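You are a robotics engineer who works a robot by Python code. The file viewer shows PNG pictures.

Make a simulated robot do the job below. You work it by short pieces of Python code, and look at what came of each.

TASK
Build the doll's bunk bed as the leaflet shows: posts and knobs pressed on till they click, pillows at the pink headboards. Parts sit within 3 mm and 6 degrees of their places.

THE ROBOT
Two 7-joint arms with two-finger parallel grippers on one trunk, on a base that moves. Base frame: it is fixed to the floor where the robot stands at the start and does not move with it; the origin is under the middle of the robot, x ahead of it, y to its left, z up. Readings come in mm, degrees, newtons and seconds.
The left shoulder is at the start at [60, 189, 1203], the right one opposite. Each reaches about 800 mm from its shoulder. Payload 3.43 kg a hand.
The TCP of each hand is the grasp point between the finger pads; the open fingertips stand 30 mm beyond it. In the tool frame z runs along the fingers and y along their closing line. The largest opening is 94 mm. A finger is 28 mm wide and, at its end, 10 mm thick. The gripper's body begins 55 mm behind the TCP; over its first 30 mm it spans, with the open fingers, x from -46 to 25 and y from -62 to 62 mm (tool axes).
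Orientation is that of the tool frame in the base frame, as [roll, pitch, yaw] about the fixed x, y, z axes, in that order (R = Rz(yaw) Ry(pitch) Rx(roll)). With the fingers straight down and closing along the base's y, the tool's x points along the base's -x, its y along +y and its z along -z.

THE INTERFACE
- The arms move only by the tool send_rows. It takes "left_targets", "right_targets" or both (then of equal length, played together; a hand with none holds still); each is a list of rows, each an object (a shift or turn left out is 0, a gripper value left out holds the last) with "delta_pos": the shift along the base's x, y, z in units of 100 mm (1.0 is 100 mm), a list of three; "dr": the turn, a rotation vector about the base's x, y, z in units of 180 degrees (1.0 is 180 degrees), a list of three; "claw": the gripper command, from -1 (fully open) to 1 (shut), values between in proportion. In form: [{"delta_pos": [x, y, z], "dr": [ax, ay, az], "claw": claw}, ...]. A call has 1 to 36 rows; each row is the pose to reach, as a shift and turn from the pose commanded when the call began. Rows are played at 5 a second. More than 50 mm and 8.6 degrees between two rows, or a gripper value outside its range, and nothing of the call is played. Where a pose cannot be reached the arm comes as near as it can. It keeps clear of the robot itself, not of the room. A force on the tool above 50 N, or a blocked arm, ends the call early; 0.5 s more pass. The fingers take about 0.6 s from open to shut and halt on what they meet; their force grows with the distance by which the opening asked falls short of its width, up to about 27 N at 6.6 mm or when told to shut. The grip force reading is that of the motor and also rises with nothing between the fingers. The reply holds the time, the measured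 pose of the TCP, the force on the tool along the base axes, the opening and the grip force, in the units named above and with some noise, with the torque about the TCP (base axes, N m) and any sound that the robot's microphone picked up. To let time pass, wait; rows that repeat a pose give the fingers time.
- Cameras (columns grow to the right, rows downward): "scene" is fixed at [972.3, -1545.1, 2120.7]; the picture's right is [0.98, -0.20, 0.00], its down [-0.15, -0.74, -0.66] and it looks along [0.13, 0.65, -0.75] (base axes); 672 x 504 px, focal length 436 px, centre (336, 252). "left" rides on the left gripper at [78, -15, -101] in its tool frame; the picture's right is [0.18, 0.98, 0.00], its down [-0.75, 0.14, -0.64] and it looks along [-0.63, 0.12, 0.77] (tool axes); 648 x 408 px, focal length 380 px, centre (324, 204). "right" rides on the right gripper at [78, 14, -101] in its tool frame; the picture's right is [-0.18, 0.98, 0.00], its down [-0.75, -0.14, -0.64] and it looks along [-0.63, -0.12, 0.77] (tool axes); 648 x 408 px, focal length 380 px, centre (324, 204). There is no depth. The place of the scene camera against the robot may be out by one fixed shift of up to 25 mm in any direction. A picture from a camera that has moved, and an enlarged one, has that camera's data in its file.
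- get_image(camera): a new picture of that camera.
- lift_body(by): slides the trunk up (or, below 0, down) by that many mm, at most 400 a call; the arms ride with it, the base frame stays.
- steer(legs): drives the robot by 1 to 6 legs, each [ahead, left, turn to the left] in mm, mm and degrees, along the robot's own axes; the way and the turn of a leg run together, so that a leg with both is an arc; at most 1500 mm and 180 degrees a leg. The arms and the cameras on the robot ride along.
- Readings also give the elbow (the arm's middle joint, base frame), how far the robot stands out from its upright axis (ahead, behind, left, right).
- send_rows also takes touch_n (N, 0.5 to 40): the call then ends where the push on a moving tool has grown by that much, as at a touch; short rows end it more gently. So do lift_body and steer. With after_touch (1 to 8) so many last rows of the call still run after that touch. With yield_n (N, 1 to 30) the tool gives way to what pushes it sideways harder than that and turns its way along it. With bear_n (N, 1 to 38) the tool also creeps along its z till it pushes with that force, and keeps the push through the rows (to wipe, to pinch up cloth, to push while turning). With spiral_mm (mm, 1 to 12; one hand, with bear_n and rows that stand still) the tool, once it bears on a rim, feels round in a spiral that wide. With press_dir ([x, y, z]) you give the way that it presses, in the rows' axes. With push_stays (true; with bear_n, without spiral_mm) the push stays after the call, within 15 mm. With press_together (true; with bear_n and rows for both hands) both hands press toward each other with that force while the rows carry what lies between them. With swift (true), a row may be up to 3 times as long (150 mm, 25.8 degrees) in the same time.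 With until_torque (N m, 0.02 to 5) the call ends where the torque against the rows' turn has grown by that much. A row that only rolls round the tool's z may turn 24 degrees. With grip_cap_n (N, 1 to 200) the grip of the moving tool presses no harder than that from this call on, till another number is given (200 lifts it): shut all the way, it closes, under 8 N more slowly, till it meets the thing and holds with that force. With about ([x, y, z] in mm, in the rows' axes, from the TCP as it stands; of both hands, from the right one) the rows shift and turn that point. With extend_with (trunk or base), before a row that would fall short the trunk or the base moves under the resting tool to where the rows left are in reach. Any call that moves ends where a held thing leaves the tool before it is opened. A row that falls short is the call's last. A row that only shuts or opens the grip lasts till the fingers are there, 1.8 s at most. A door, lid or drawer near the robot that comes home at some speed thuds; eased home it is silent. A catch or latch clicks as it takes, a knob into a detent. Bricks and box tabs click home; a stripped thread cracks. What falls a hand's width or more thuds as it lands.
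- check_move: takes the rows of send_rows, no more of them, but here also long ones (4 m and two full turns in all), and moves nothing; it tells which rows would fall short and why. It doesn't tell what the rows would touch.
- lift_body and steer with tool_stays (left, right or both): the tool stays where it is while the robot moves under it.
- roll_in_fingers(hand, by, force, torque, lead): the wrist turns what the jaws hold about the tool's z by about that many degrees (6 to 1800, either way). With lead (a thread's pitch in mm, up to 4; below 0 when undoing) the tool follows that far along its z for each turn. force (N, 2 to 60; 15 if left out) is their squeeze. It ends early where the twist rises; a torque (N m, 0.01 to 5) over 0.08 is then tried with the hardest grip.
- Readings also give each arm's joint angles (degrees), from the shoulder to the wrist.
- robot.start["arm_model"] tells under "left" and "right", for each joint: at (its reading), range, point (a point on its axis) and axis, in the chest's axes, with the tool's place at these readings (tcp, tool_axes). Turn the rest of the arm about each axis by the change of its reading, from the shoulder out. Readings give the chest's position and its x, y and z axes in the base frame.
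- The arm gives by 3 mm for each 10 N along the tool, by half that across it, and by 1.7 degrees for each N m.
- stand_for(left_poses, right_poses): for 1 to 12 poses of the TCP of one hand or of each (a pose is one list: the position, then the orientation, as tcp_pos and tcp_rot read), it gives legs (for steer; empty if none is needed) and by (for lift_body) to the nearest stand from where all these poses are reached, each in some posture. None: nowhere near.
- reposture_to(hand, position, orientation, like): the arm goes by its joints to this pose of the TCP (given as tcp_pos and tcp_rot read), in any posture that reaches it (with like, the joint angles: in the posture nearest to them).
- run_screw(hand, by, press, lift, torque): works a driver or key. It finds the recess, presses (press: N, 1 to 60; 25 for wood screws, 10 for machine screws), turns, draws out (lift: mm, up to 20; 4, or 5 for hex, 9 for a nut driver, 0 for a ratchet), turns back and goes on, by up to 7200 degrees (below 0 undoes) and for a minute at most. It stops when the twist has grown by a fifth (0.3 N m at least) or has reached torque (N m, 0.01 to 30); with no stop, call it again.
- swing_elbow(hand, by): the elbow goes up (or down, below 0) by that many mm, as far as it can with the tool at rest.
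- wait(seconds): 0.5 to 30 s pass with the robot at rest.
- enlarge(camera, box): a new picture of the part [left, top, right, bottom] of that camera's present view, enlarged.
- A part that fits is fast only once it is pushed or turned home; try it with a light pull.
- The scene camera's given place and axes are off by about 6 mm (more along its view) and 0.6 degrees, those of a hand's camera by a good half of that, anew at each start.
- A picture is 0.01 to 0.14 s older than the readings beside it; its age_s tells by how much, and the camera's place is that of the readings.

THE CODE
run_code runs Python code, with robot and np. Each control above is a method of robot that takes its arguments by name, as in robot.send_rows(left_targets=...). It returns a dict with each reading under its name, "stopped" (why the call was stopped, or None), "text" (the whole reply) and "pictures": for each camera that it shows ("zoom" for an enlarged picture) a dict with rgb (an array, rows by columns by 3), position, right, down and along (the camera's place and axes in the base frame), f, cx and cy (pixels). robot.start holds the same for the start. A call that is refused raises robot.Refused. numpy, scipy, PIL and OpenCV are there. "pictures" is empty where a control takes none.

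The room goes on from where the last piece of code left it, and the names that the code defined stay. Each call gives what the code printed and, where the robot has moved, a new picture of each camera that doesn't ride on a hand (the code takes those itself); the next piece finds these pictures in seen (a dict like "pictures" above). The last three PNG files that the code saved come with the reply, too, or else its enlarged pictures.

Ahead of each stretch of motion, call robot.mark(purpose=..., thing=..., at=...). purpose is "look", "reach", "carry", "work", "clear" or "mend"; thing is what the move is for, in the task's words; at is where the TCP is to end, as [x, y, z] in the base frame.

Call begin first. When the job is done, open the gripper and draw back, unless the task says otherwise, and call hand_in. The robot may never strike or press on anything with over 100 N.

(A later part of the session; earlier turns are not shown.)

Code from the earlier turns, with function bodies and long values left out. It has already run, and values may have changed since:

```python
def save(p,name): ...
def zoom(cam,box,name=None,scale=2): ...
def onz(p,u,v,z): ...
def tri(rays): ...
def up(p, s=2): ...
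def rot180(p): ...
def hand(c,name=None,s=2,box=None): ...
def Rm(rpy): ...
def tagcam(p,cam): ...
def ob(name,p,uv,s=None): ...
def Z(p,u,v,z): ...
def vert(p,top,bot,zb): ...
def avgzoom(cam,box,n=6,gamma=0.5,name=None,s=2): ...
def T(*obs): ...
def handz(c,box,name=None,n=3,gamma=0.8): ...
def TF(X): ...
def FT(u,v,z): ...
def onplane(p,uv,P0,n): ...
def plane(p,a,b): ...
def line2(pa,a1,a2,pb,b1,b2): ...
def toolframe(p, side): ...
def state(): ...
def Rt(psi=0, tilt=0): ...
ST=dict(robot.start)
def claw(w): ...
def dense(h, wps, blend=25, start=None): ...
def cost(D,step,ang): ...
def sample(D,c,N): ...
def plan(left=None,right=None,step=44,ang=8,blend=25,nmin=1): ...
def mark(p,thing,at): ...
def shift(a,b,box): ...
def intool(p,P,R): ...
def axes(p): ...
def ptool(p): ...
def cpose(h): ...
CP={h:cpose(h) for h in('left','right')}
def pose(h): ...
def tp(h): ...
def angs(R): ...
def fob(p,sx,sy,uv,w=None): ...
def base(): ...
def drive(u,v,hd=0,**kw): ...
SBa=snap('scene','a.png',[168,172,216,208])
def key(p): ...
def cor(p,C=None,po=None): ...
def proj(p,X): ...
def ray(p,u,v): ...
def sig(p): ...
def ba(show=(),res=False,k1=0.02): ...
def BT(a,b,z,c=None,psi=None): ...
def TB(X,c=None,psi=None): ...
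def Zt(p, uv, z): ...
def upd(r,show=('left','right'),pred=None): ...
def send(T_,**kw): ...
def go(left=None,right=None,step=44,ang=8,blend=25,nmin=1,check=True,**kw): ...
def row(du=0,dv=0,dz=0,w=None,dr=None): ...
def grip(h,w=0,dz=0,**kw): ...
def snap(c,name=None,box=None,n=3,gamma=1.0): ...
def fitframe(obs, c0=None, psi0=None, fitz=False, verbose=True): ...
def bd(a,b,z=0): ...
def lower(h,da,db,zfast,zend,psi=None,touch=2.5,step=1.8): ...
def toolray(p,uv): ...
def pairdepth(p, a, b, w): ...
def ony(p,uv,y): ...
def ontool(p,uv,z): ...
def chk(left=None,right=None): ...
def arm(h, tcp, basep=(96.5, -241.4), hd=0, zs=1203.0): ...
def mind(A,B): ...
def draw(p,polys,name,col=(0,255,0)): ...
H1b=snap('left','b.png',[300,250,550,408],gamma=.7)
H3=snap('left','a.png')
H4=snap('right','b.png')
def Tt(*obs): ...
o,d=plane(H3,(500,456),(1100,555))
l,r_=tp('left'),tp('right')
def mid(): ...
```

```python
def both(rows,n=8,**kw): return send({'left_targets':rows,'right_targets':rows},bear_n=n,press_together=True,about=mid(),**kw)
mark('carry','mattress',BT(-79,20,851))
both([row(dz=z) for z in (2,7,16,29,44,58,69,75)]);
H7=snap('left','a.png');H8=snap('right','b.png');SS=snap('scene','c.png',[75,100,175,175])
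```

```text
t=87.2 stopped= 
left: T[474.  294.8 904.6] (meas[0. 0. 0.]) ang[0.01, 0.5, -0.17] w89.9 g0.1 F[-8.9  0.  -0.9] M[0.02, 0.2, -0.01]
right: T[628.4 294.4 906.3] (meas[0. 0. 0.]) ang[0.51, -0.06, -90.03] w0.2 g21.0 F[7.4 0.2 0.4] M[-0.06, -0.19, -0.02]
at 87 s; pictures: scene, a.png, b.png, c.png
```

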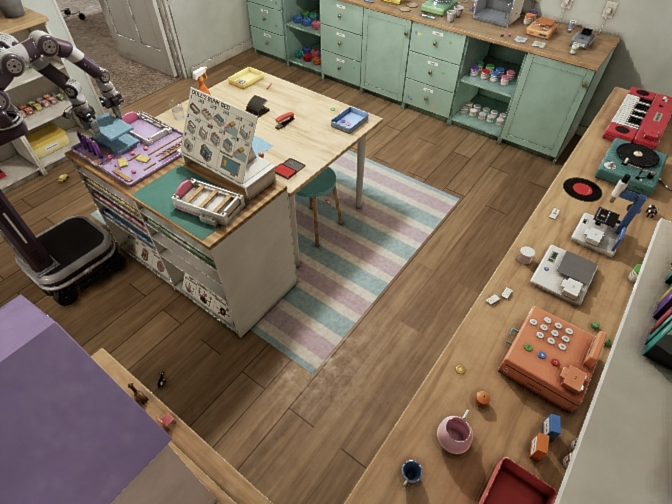

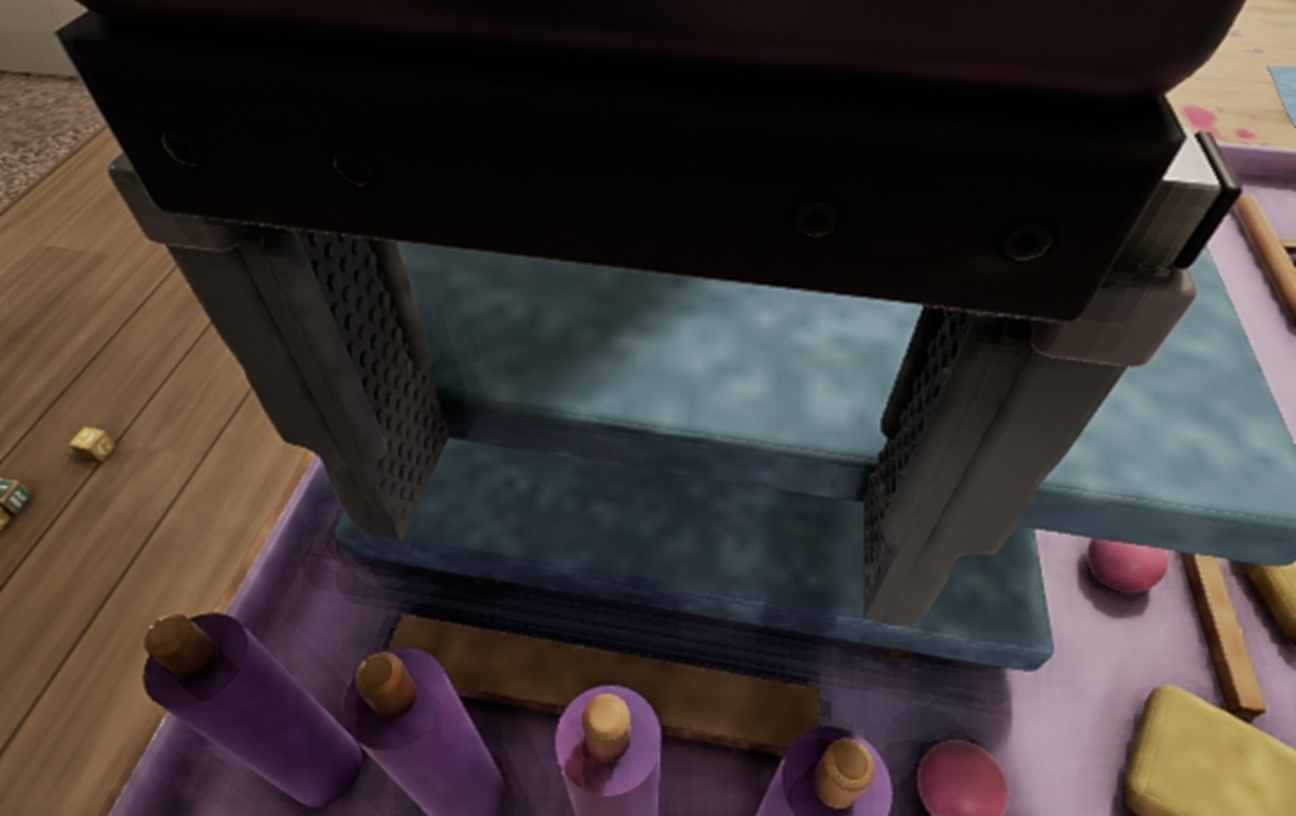

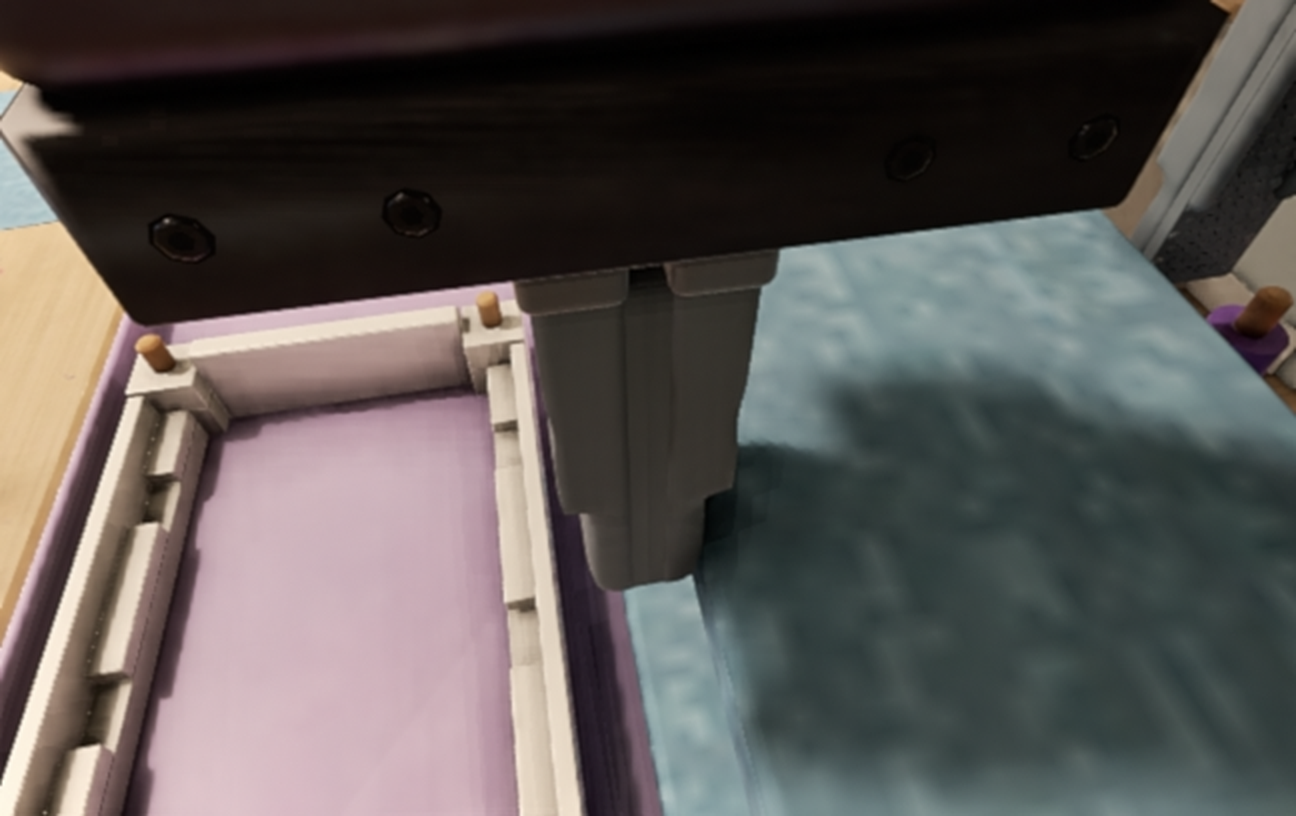

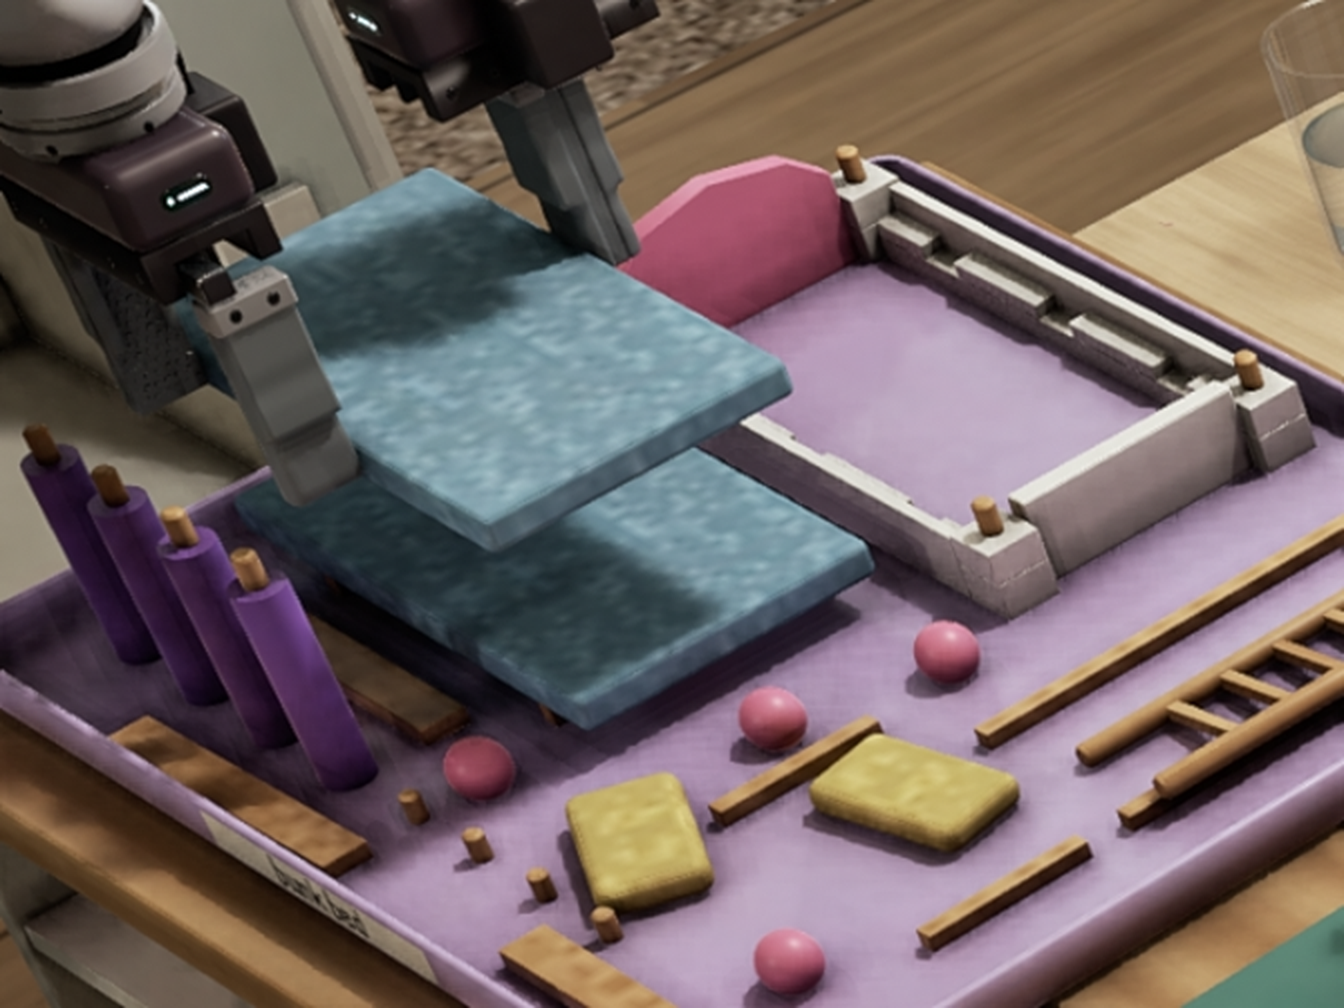

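```python
nb=FT(*bd(0,1));Pb=FT(*BT(0,124,800))
hb=[TB(TF(onplane(SBa,uv,Pb,nb))) for uv in [(428,335),(572,246),(298,497),(657,250)]];print(hb)
assert max(x[2] for x in hb)<862
drive(96,-247,0.5)
H9=snap('left','a.png');H10=snap('right','b.png')
```

```text
[array([  0.2, 124. , 849.5]), array([ 34. , 124. , 842.6]), array([-34.9, 124. , 842.8]), array([ 50.8, 124. , 829.5])]
t=91.3 stopped= 
left: T[ 464.6 -407.5  905.4] (meas[0. 0. 0.]) ang[-0.08, 0.5, 0.62] w89.9 g0.0 F[-8.7 -0.9 -1.4] M[-0.0, 0.18, -0.01]
right: T[ 617.4 -405.9  906. ] (meas[0. 0. 0.]) ang[0.51, -0.14, -89.36] w0.2 g20.9 F[ 7.8  0.1 -0.7] M[0.04, -0.17, -0.02]
base (array([  92.3, -224.5]), np.float64(-0.2710512615762382)) [219.3, -104.2, 41.7]
at 92 s; pictures: scene, a.png, b.png
```

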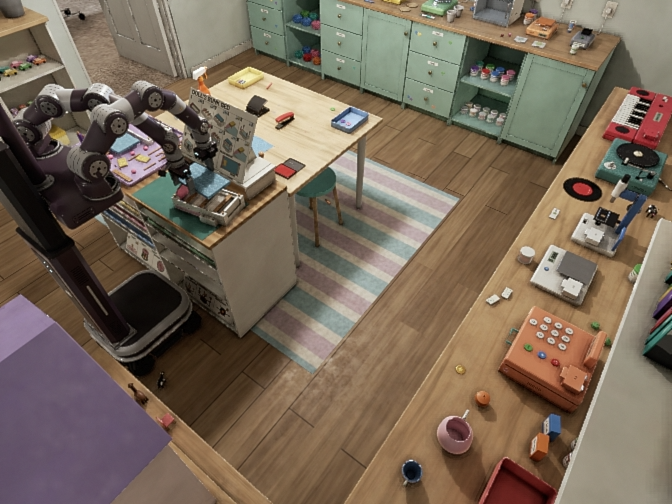

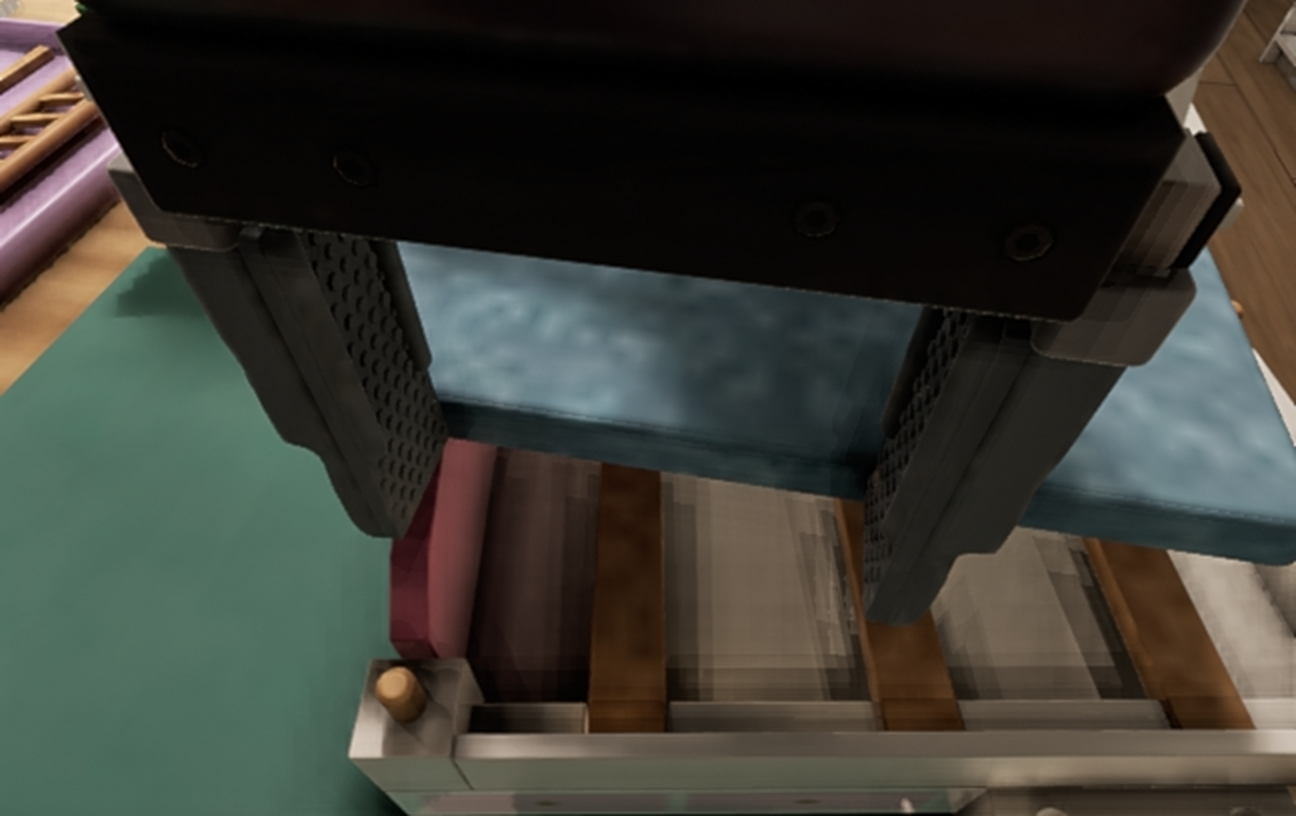

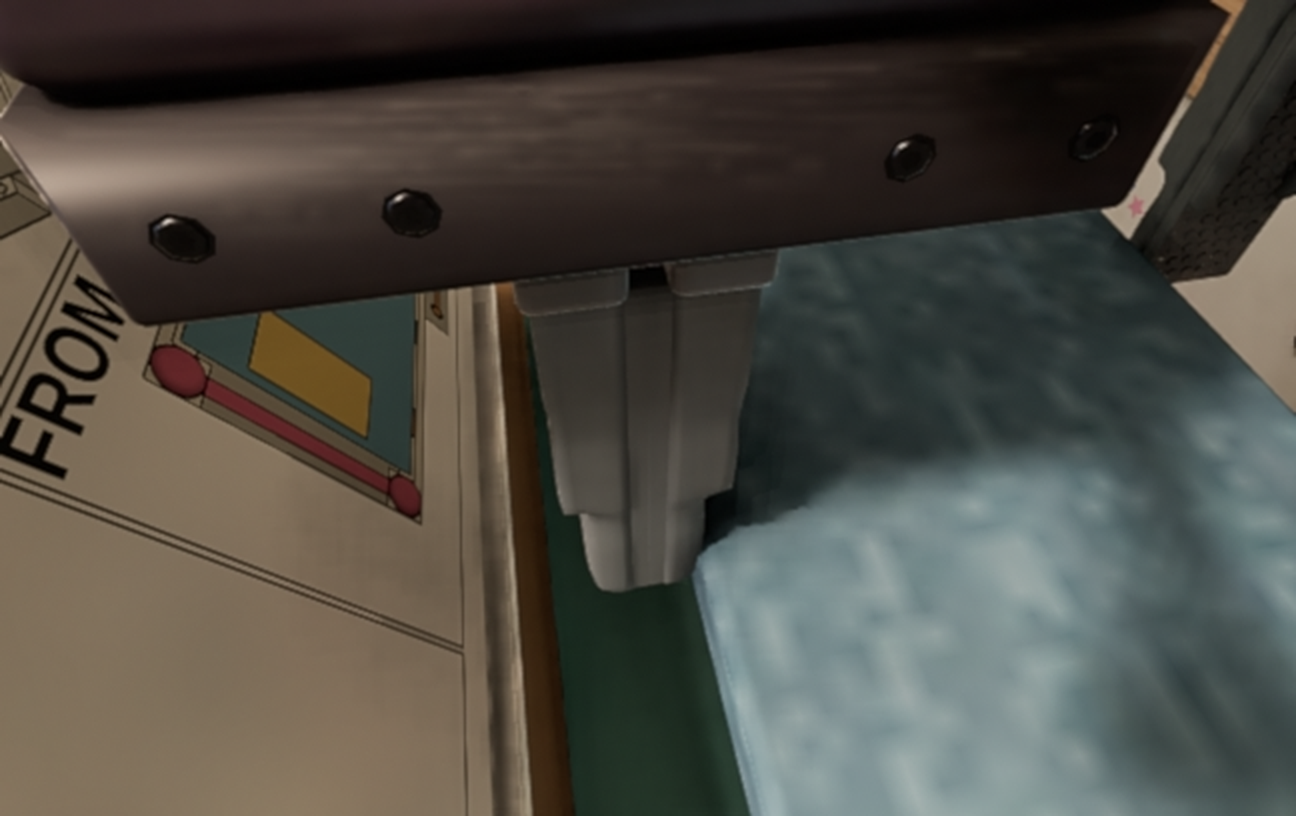

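```python
LF=snap('right','c.png',[60,140,240,270])
print('foot end',[ontool(H9,uv,22) for uv in [(1212,255),(1294,455)]],'near bottom',[ontool(H9,uv,35.5) for uv in [(455,437),(860,499),(1270,564)]])
def carry2(target_mid,dpsi,z,n=6,nz=3):
    m=(tp('left')+tp('right'))/2;d=np.array(target_mid)[:2]-m[:2];dz=z-tp('left')[2]
    s=(1-np.cos(np.linspace(0,np.pi,n+1)[1:]))/2
    rows=[row(d[0]*x,d[1]*x,0,dr=(0,0,dpsi*x)) for x in s]
    rows+=[row(d[0],d[1],dz*x,dr=(0,0,dpsi)) for x in (1-np.cos(np.linspace(0,np.pi,nz+1)[1:]))/2]
    return rows
rows=carry2(BT(-2.3,20.8,0),11.45-0.62,874)
print(robot.check_move(left_targets=rows,right_targets=rows,about=mid())['text'])
both(rows)
H11=snap('left','a.png');H12=snap('right','b.png')
```

```text
foot end [array([-101.5, -133.2,   22. ]), array([ -34.9, -130.9,   22. ])] near bottom [array([-17.2,  46.5,  35.5]), array([-17.1, -45.8,  35.5]), array([ -16.5, -128.4,   35.5])]
every row is in reach
t=93.8 stopped= 
left: T[ 438.3 -466.9  874.6] (meas[0. 0. 0.]) ang[0.14, 0.71, 11.46] w90.1 g1.2 F[-7.7 -2.8  0.1] M[0.09, 0.14, -0.09]
right: T[ 589.3 -435.4  875.1] (meas[0. 0. 0.]) ang[0.73, -0.05, -78.51] w0.2 g21.1 F[ 7.6  1.9 -0.9] M[-0.01, -0.21, 0.0]
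at 94 s; pictures: scene, c.png, a.png, b.png
```

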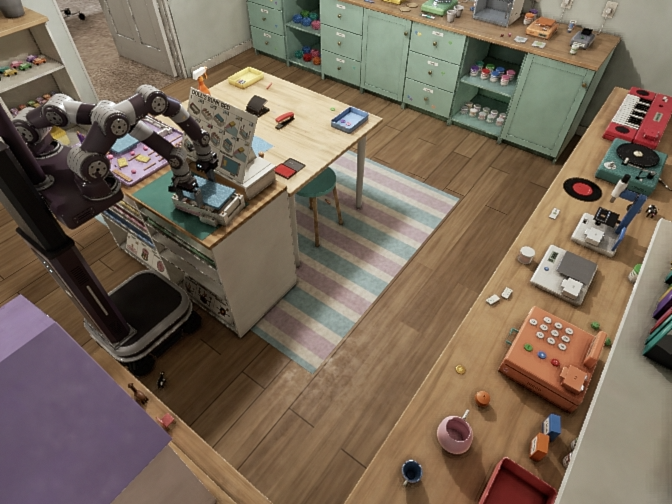

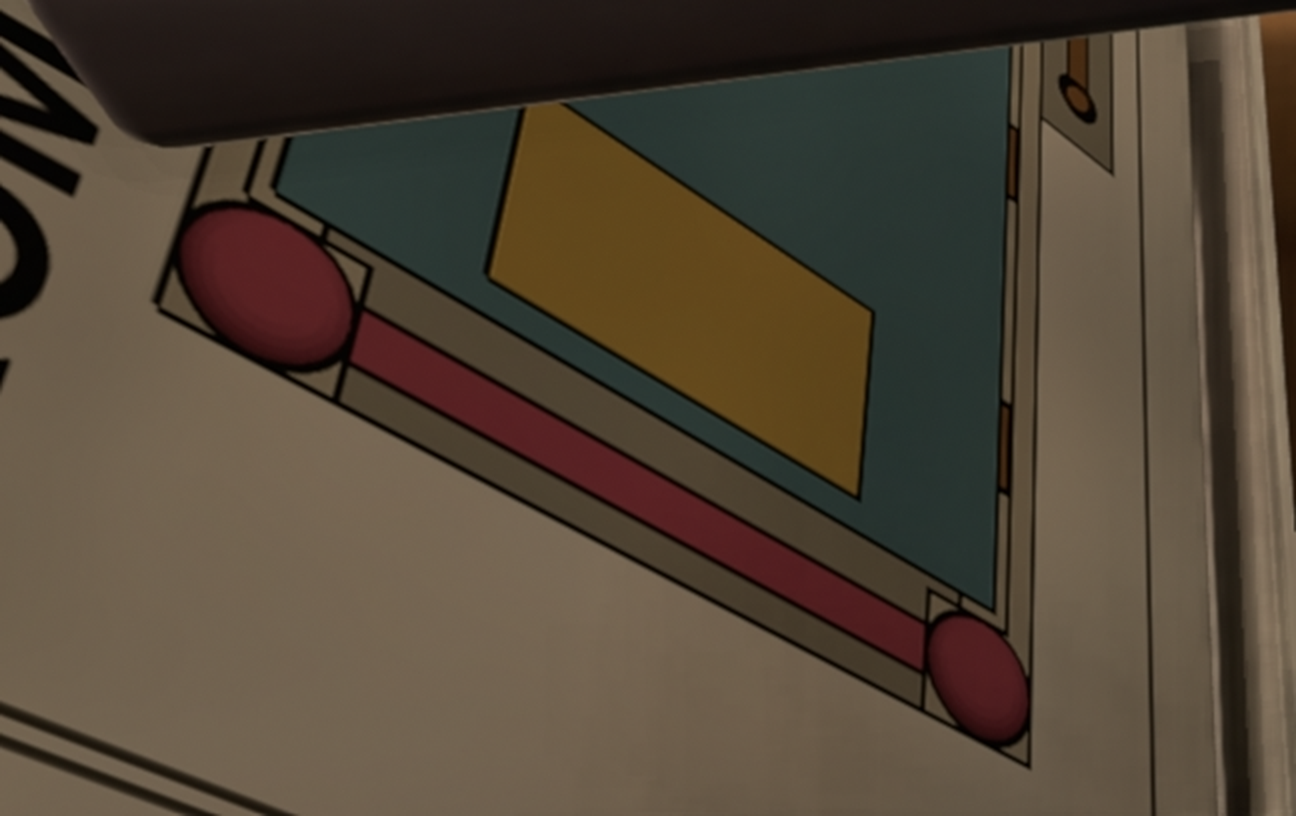

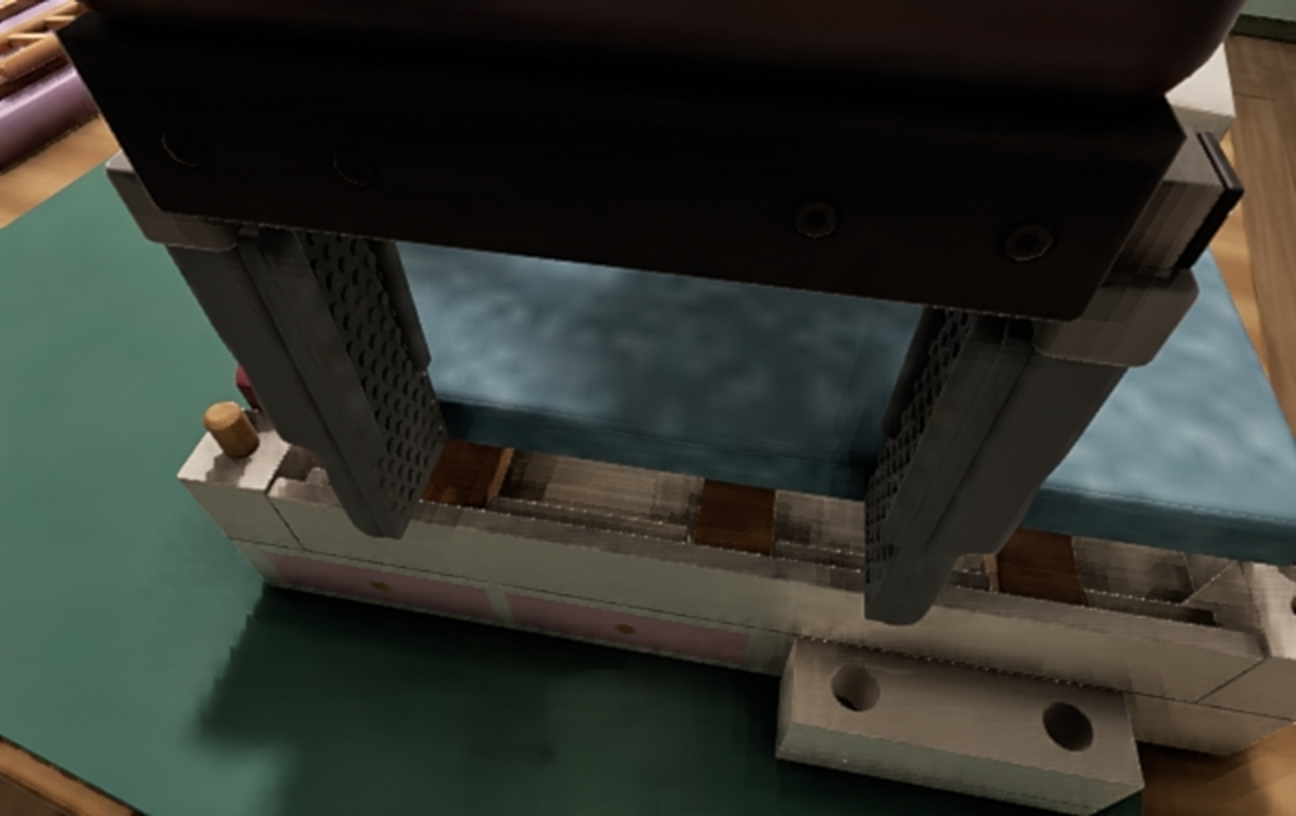

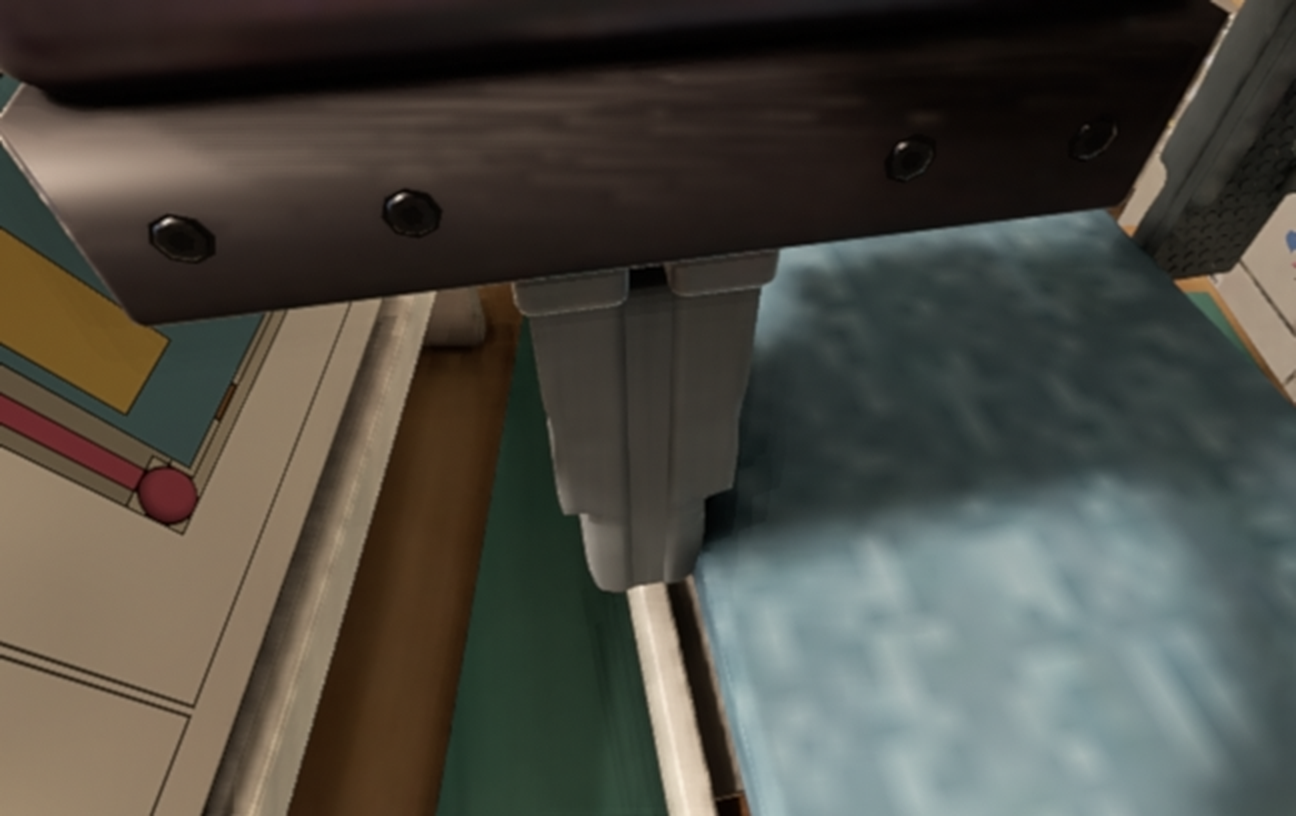

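```python
c,psi=fitframe([(H11,(-62.8,127.7,833.5),(222,417)),(H11,(-74.6,139.4,820.5),(178,476)),(H11,(-74.6,115.8,820.5),(267,491)),(H11,(-86.2,-34.6,790.5),(855,688)),(H11,(-86.2,-84.5,790.5),(1068,726)),(H11,(-96.7,-99.6,790.3),(1143,789)),(H11,(-74.6,-115.8,820.5),(1266,655))],fitz=True)
zl=tp('left')[2]
print('TCP',TB(tp('left'),c,psi),'foot end',[TB(Zt(H11,uv,zl-22.5),c,psi) for uv in [(1210,250),(1294,452)]],'near',[TB(Zt(H11,uv,zl-32),c,psi) for uv in [(455,438),(860,499),(1270,564)]])
zr=tp('right')[2]
print('far edge',[TB(Zt(H12,uv,zr-24)) for uv in [(695,580),(752,812)]],'rail in',[TB(Zt(H12,uv,820.5)) for uv in [(666,590),(717,812)]],'rail out',[TB(Zt(H12,uv,820.5)) for uv in [(628,595),(669,812)]],TB(tp('right')))
SS=snap('scene','a.png',[180,172,252,226])
```

```text
frame [ 520.6 -470.6] 11.56 dz -0.19 res [[1.1, -1.1], [0.3, 0.8], [-1.2, 0.2], [-0.5, 0.8], [-1.2, 0.6], [-0.1, -1.7], [3.1, -0.3]]
TCP [-79.9  20.1 874.6] foot end [array([  21.7, -112.4,  852.1]), array([ -44.9, -110.9,  852.1])] near [array([-65.7,  64.9, 842.6]), array([-65.9, -24.9, 842.6]), array([ -66.8, -105. ,  842.6])]
far edge [array([ 67. ,  38.1, 851.1]), array([ 67.1,  76.4, 851.1])] rail in [array([ 69.3,  24.2, 820.5]), array([ 68.9,  69.6, 820.5])] rail out [array([ 77.8,  23.7, 820.5]), array([ 77.6,  67.9, 820.5])] [ 74.4  20.7 875.1]
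at 94 s; pictures: a.png
```

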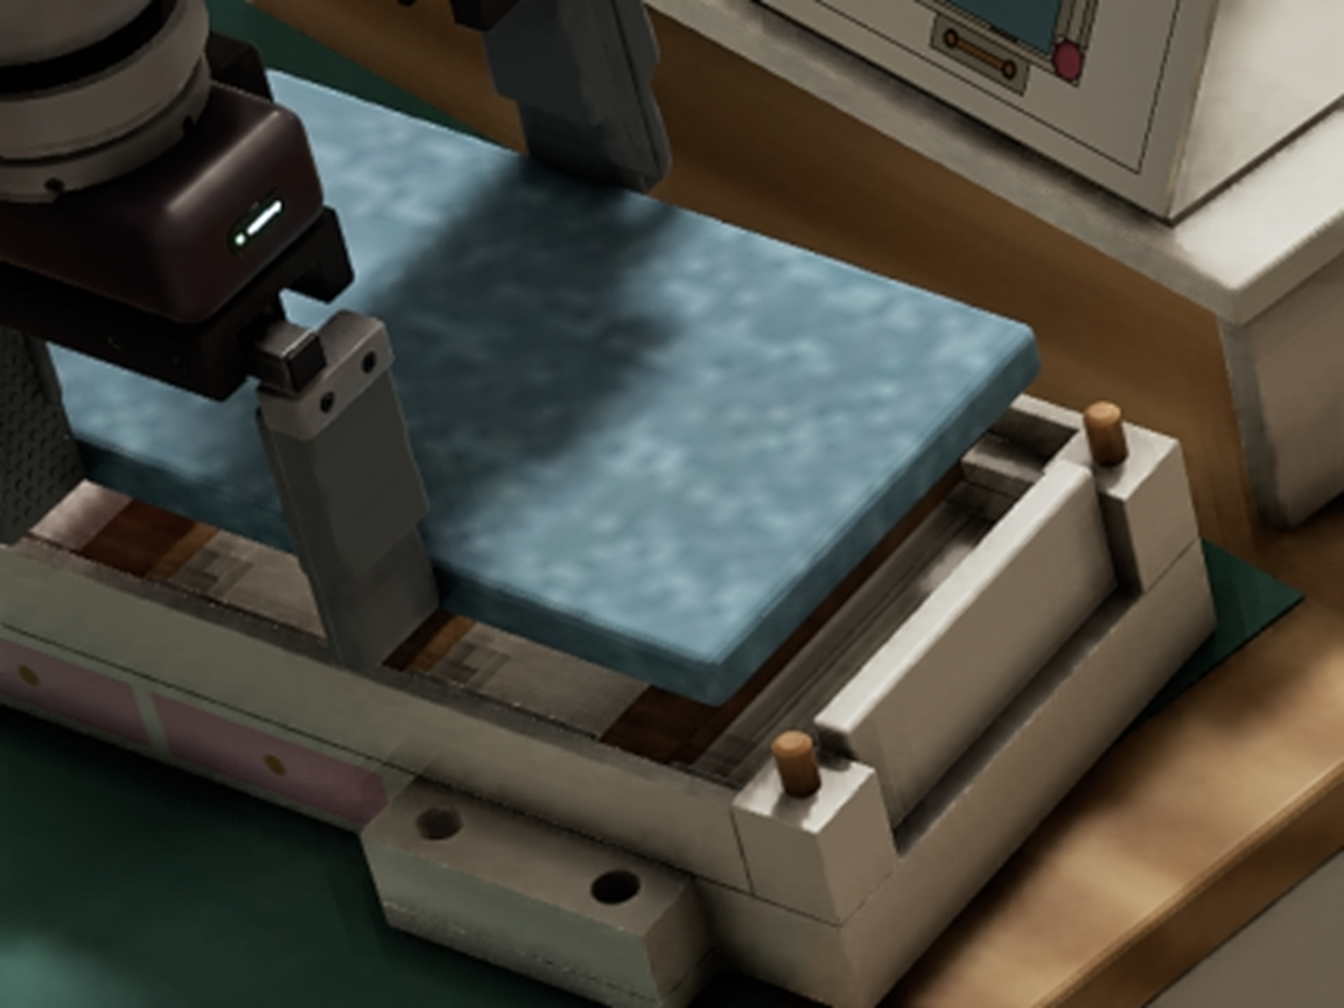

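```python
d=bd(0.6,0)
both([row(d[0]*min(1,i/2),d[1]*min(1,i/2),z) for i,z in enumerate((-3,-9,-15,-19,-21.5,-22.8),1)])
H13=snap('left','a.png');H14=snap('right','b.png');SS=snap('scene','c.png',[180,172,252,226])
```

```text
t=95.3 stopped= 
left: T[ 438.6 -466.9  852. ] (meas[0. 0. 0.]) ang[0.07, 0.58, 11.46] w90.1 g1.3 F[-7.7 -2.6  0.1] M[-0.01, 0.2, -0.05]
right: T[ 589.5 -436.4  852.3] (meas[0. 0. 0.]) ang[0.74, -0.08, -78.54] w0.2 g21.6 F[8.6 2.2 0.1] M[0.0, -0.19, 0.0]
at 95 s; pictures: scene, a.png, b.png, c.png
```

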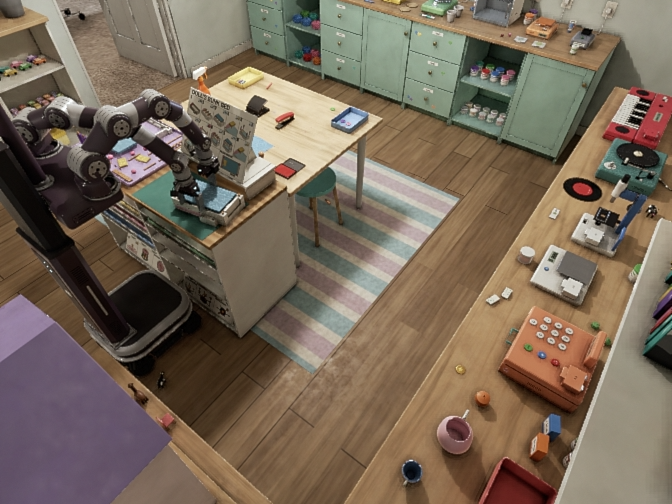

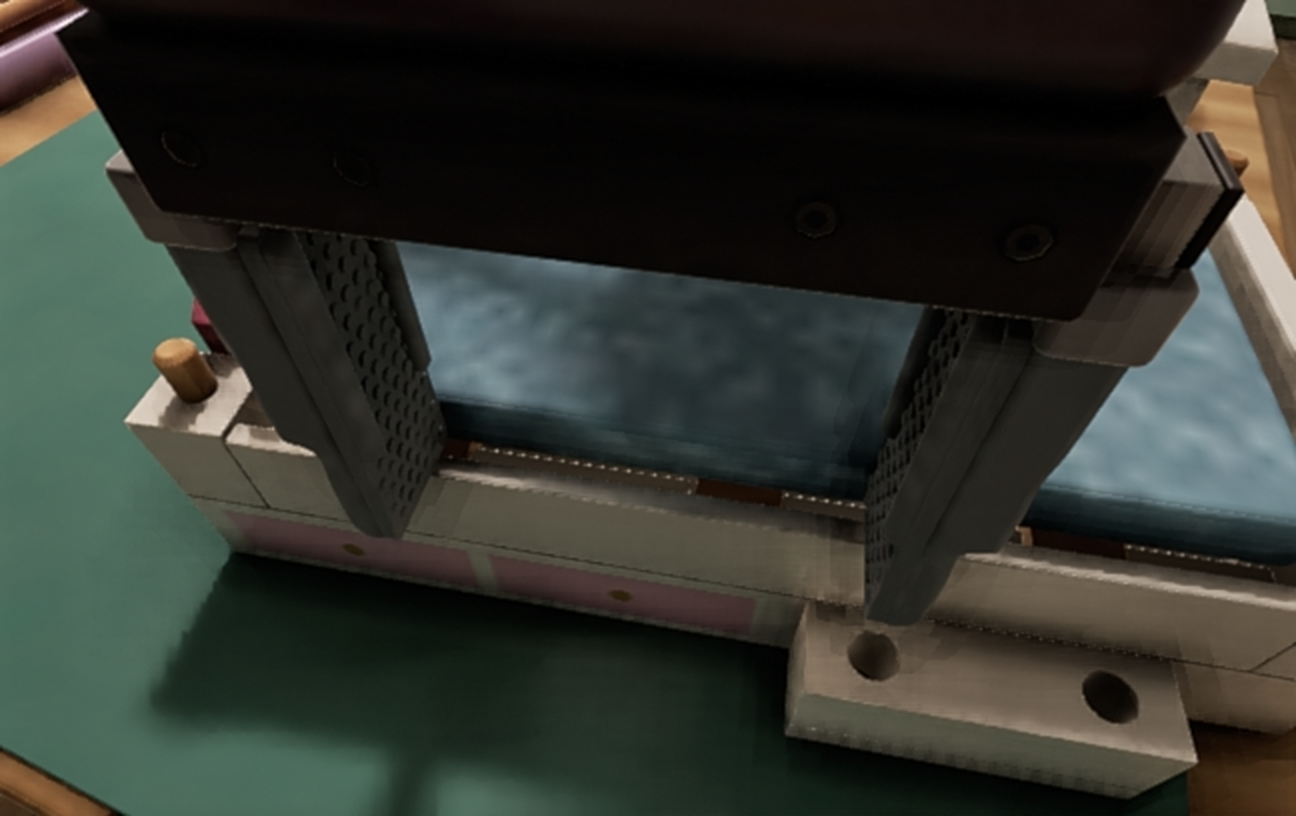

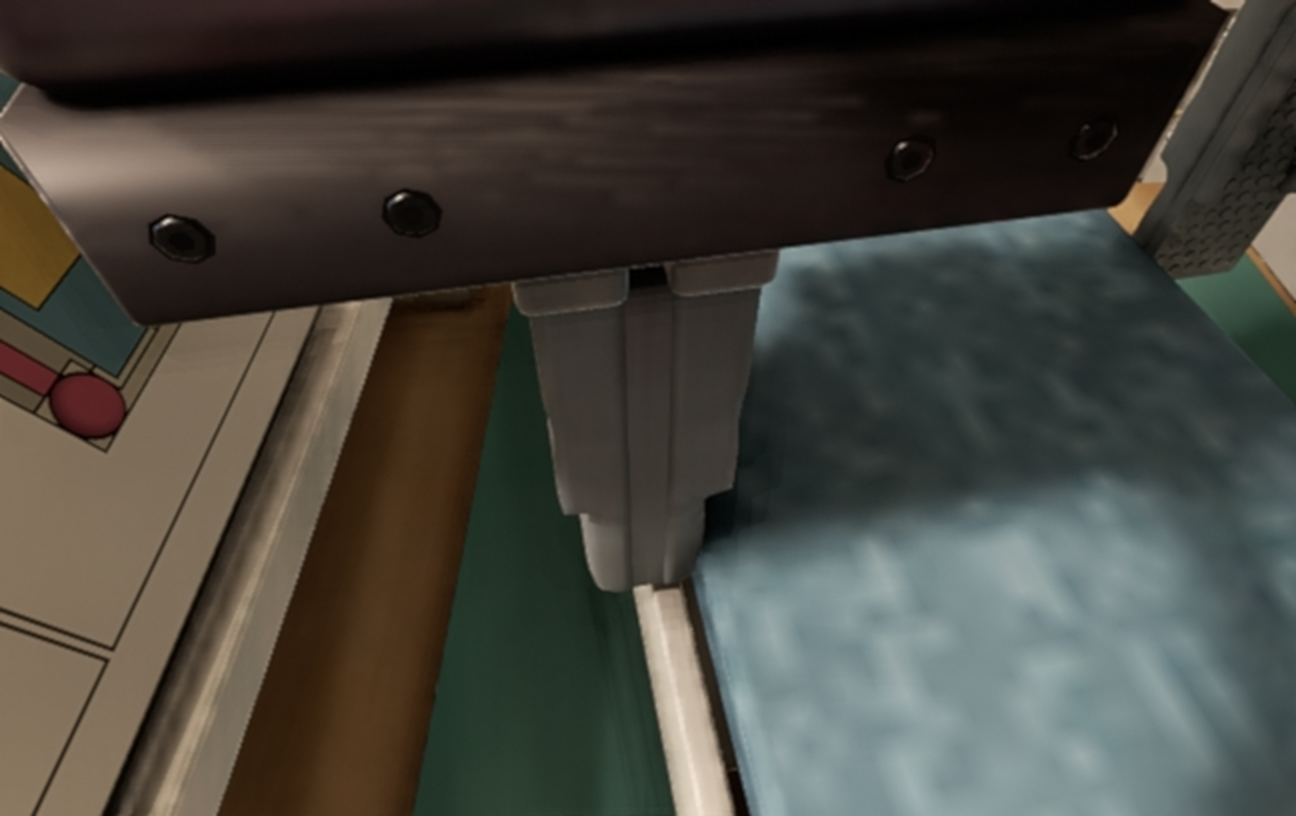

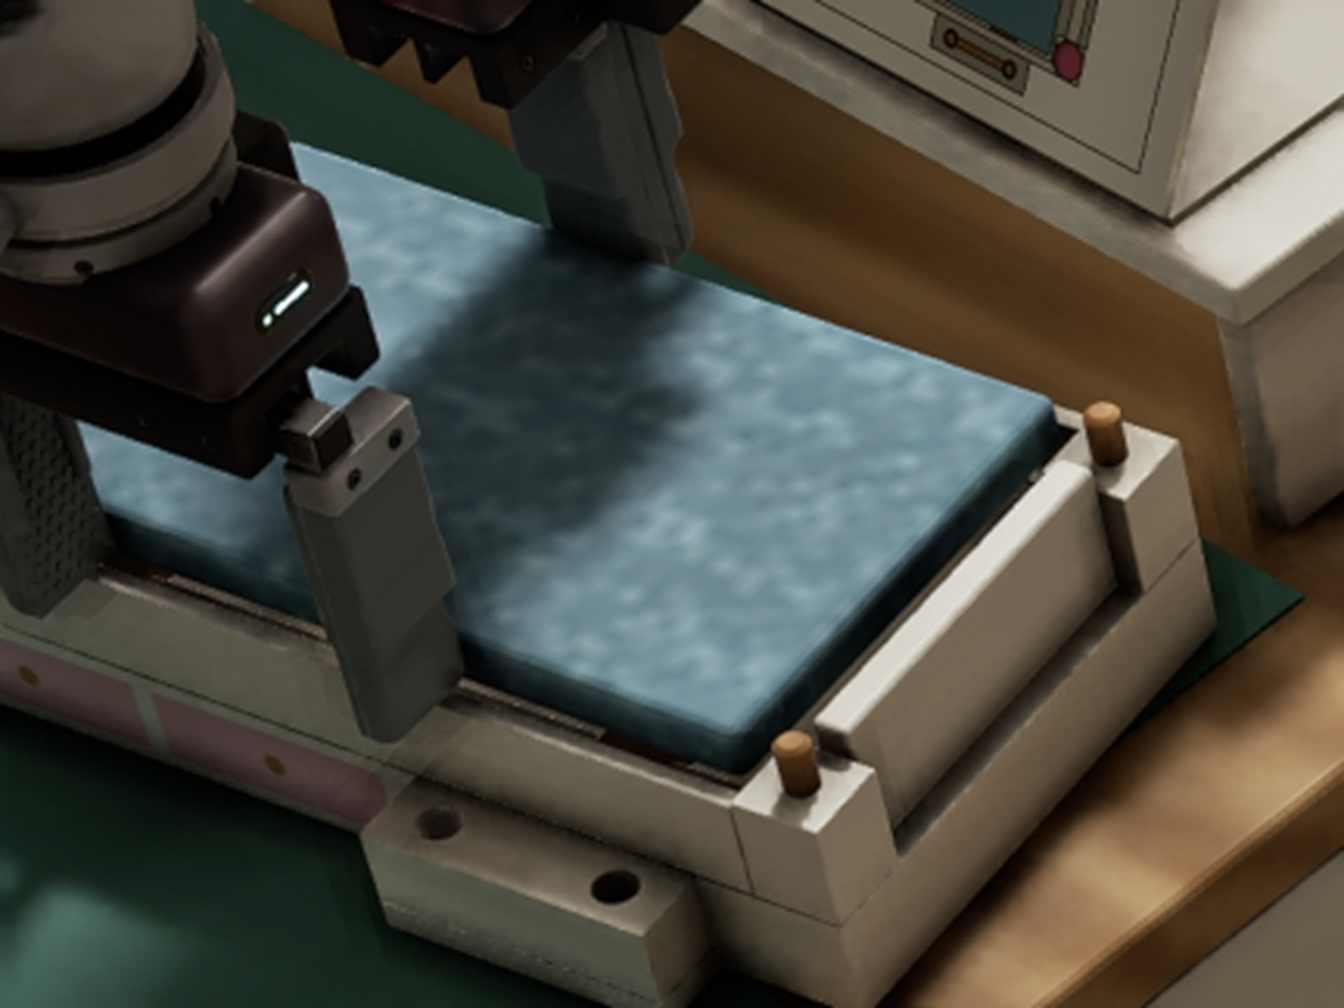

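```python
mark('clear','mattress',BT(-88,20,905))
def part(zup=55):
    L=[];R_=[]
    for s,z in [(1,0),(2,0),(3,0),(4.2,0),(6,0),(8,2),(10,zup*.35),(11,zup*.8),(11,zup)]:
        d=bd(s,0);L.append(row(-d[0],-d[1],z));R_.append(row(d[0],d[1],z))
    return send({'left_targets':L,'right_targets':R_})
part()
H15=snap('left','a.png');H16=snap('right','b.png');SS=snap('scene','c.png',[180,172,252,226])
```

```text
t=97.5 stopped= 
left: T[ 431.9 -466.8  907.2] (meas[0.3 0.1 0.1]) ang[-0.17, 0.15, 11.49] w89.9 g0.0 F[-0.8 -0.5 -0.2] M[0.01, 0.02, -0.01]
right: T[ 598.7 -434.7  905.3] (meas[-0.1 -0.2 -0.1]) ang[0.11, 0.06, -78.56] w0.2 g21.2 F[ 0.4 -0.3 -0.7] M[0.03, 0.0, 0.03]
at 98 s; pictures: scene, a.png, b.png, c.png
```

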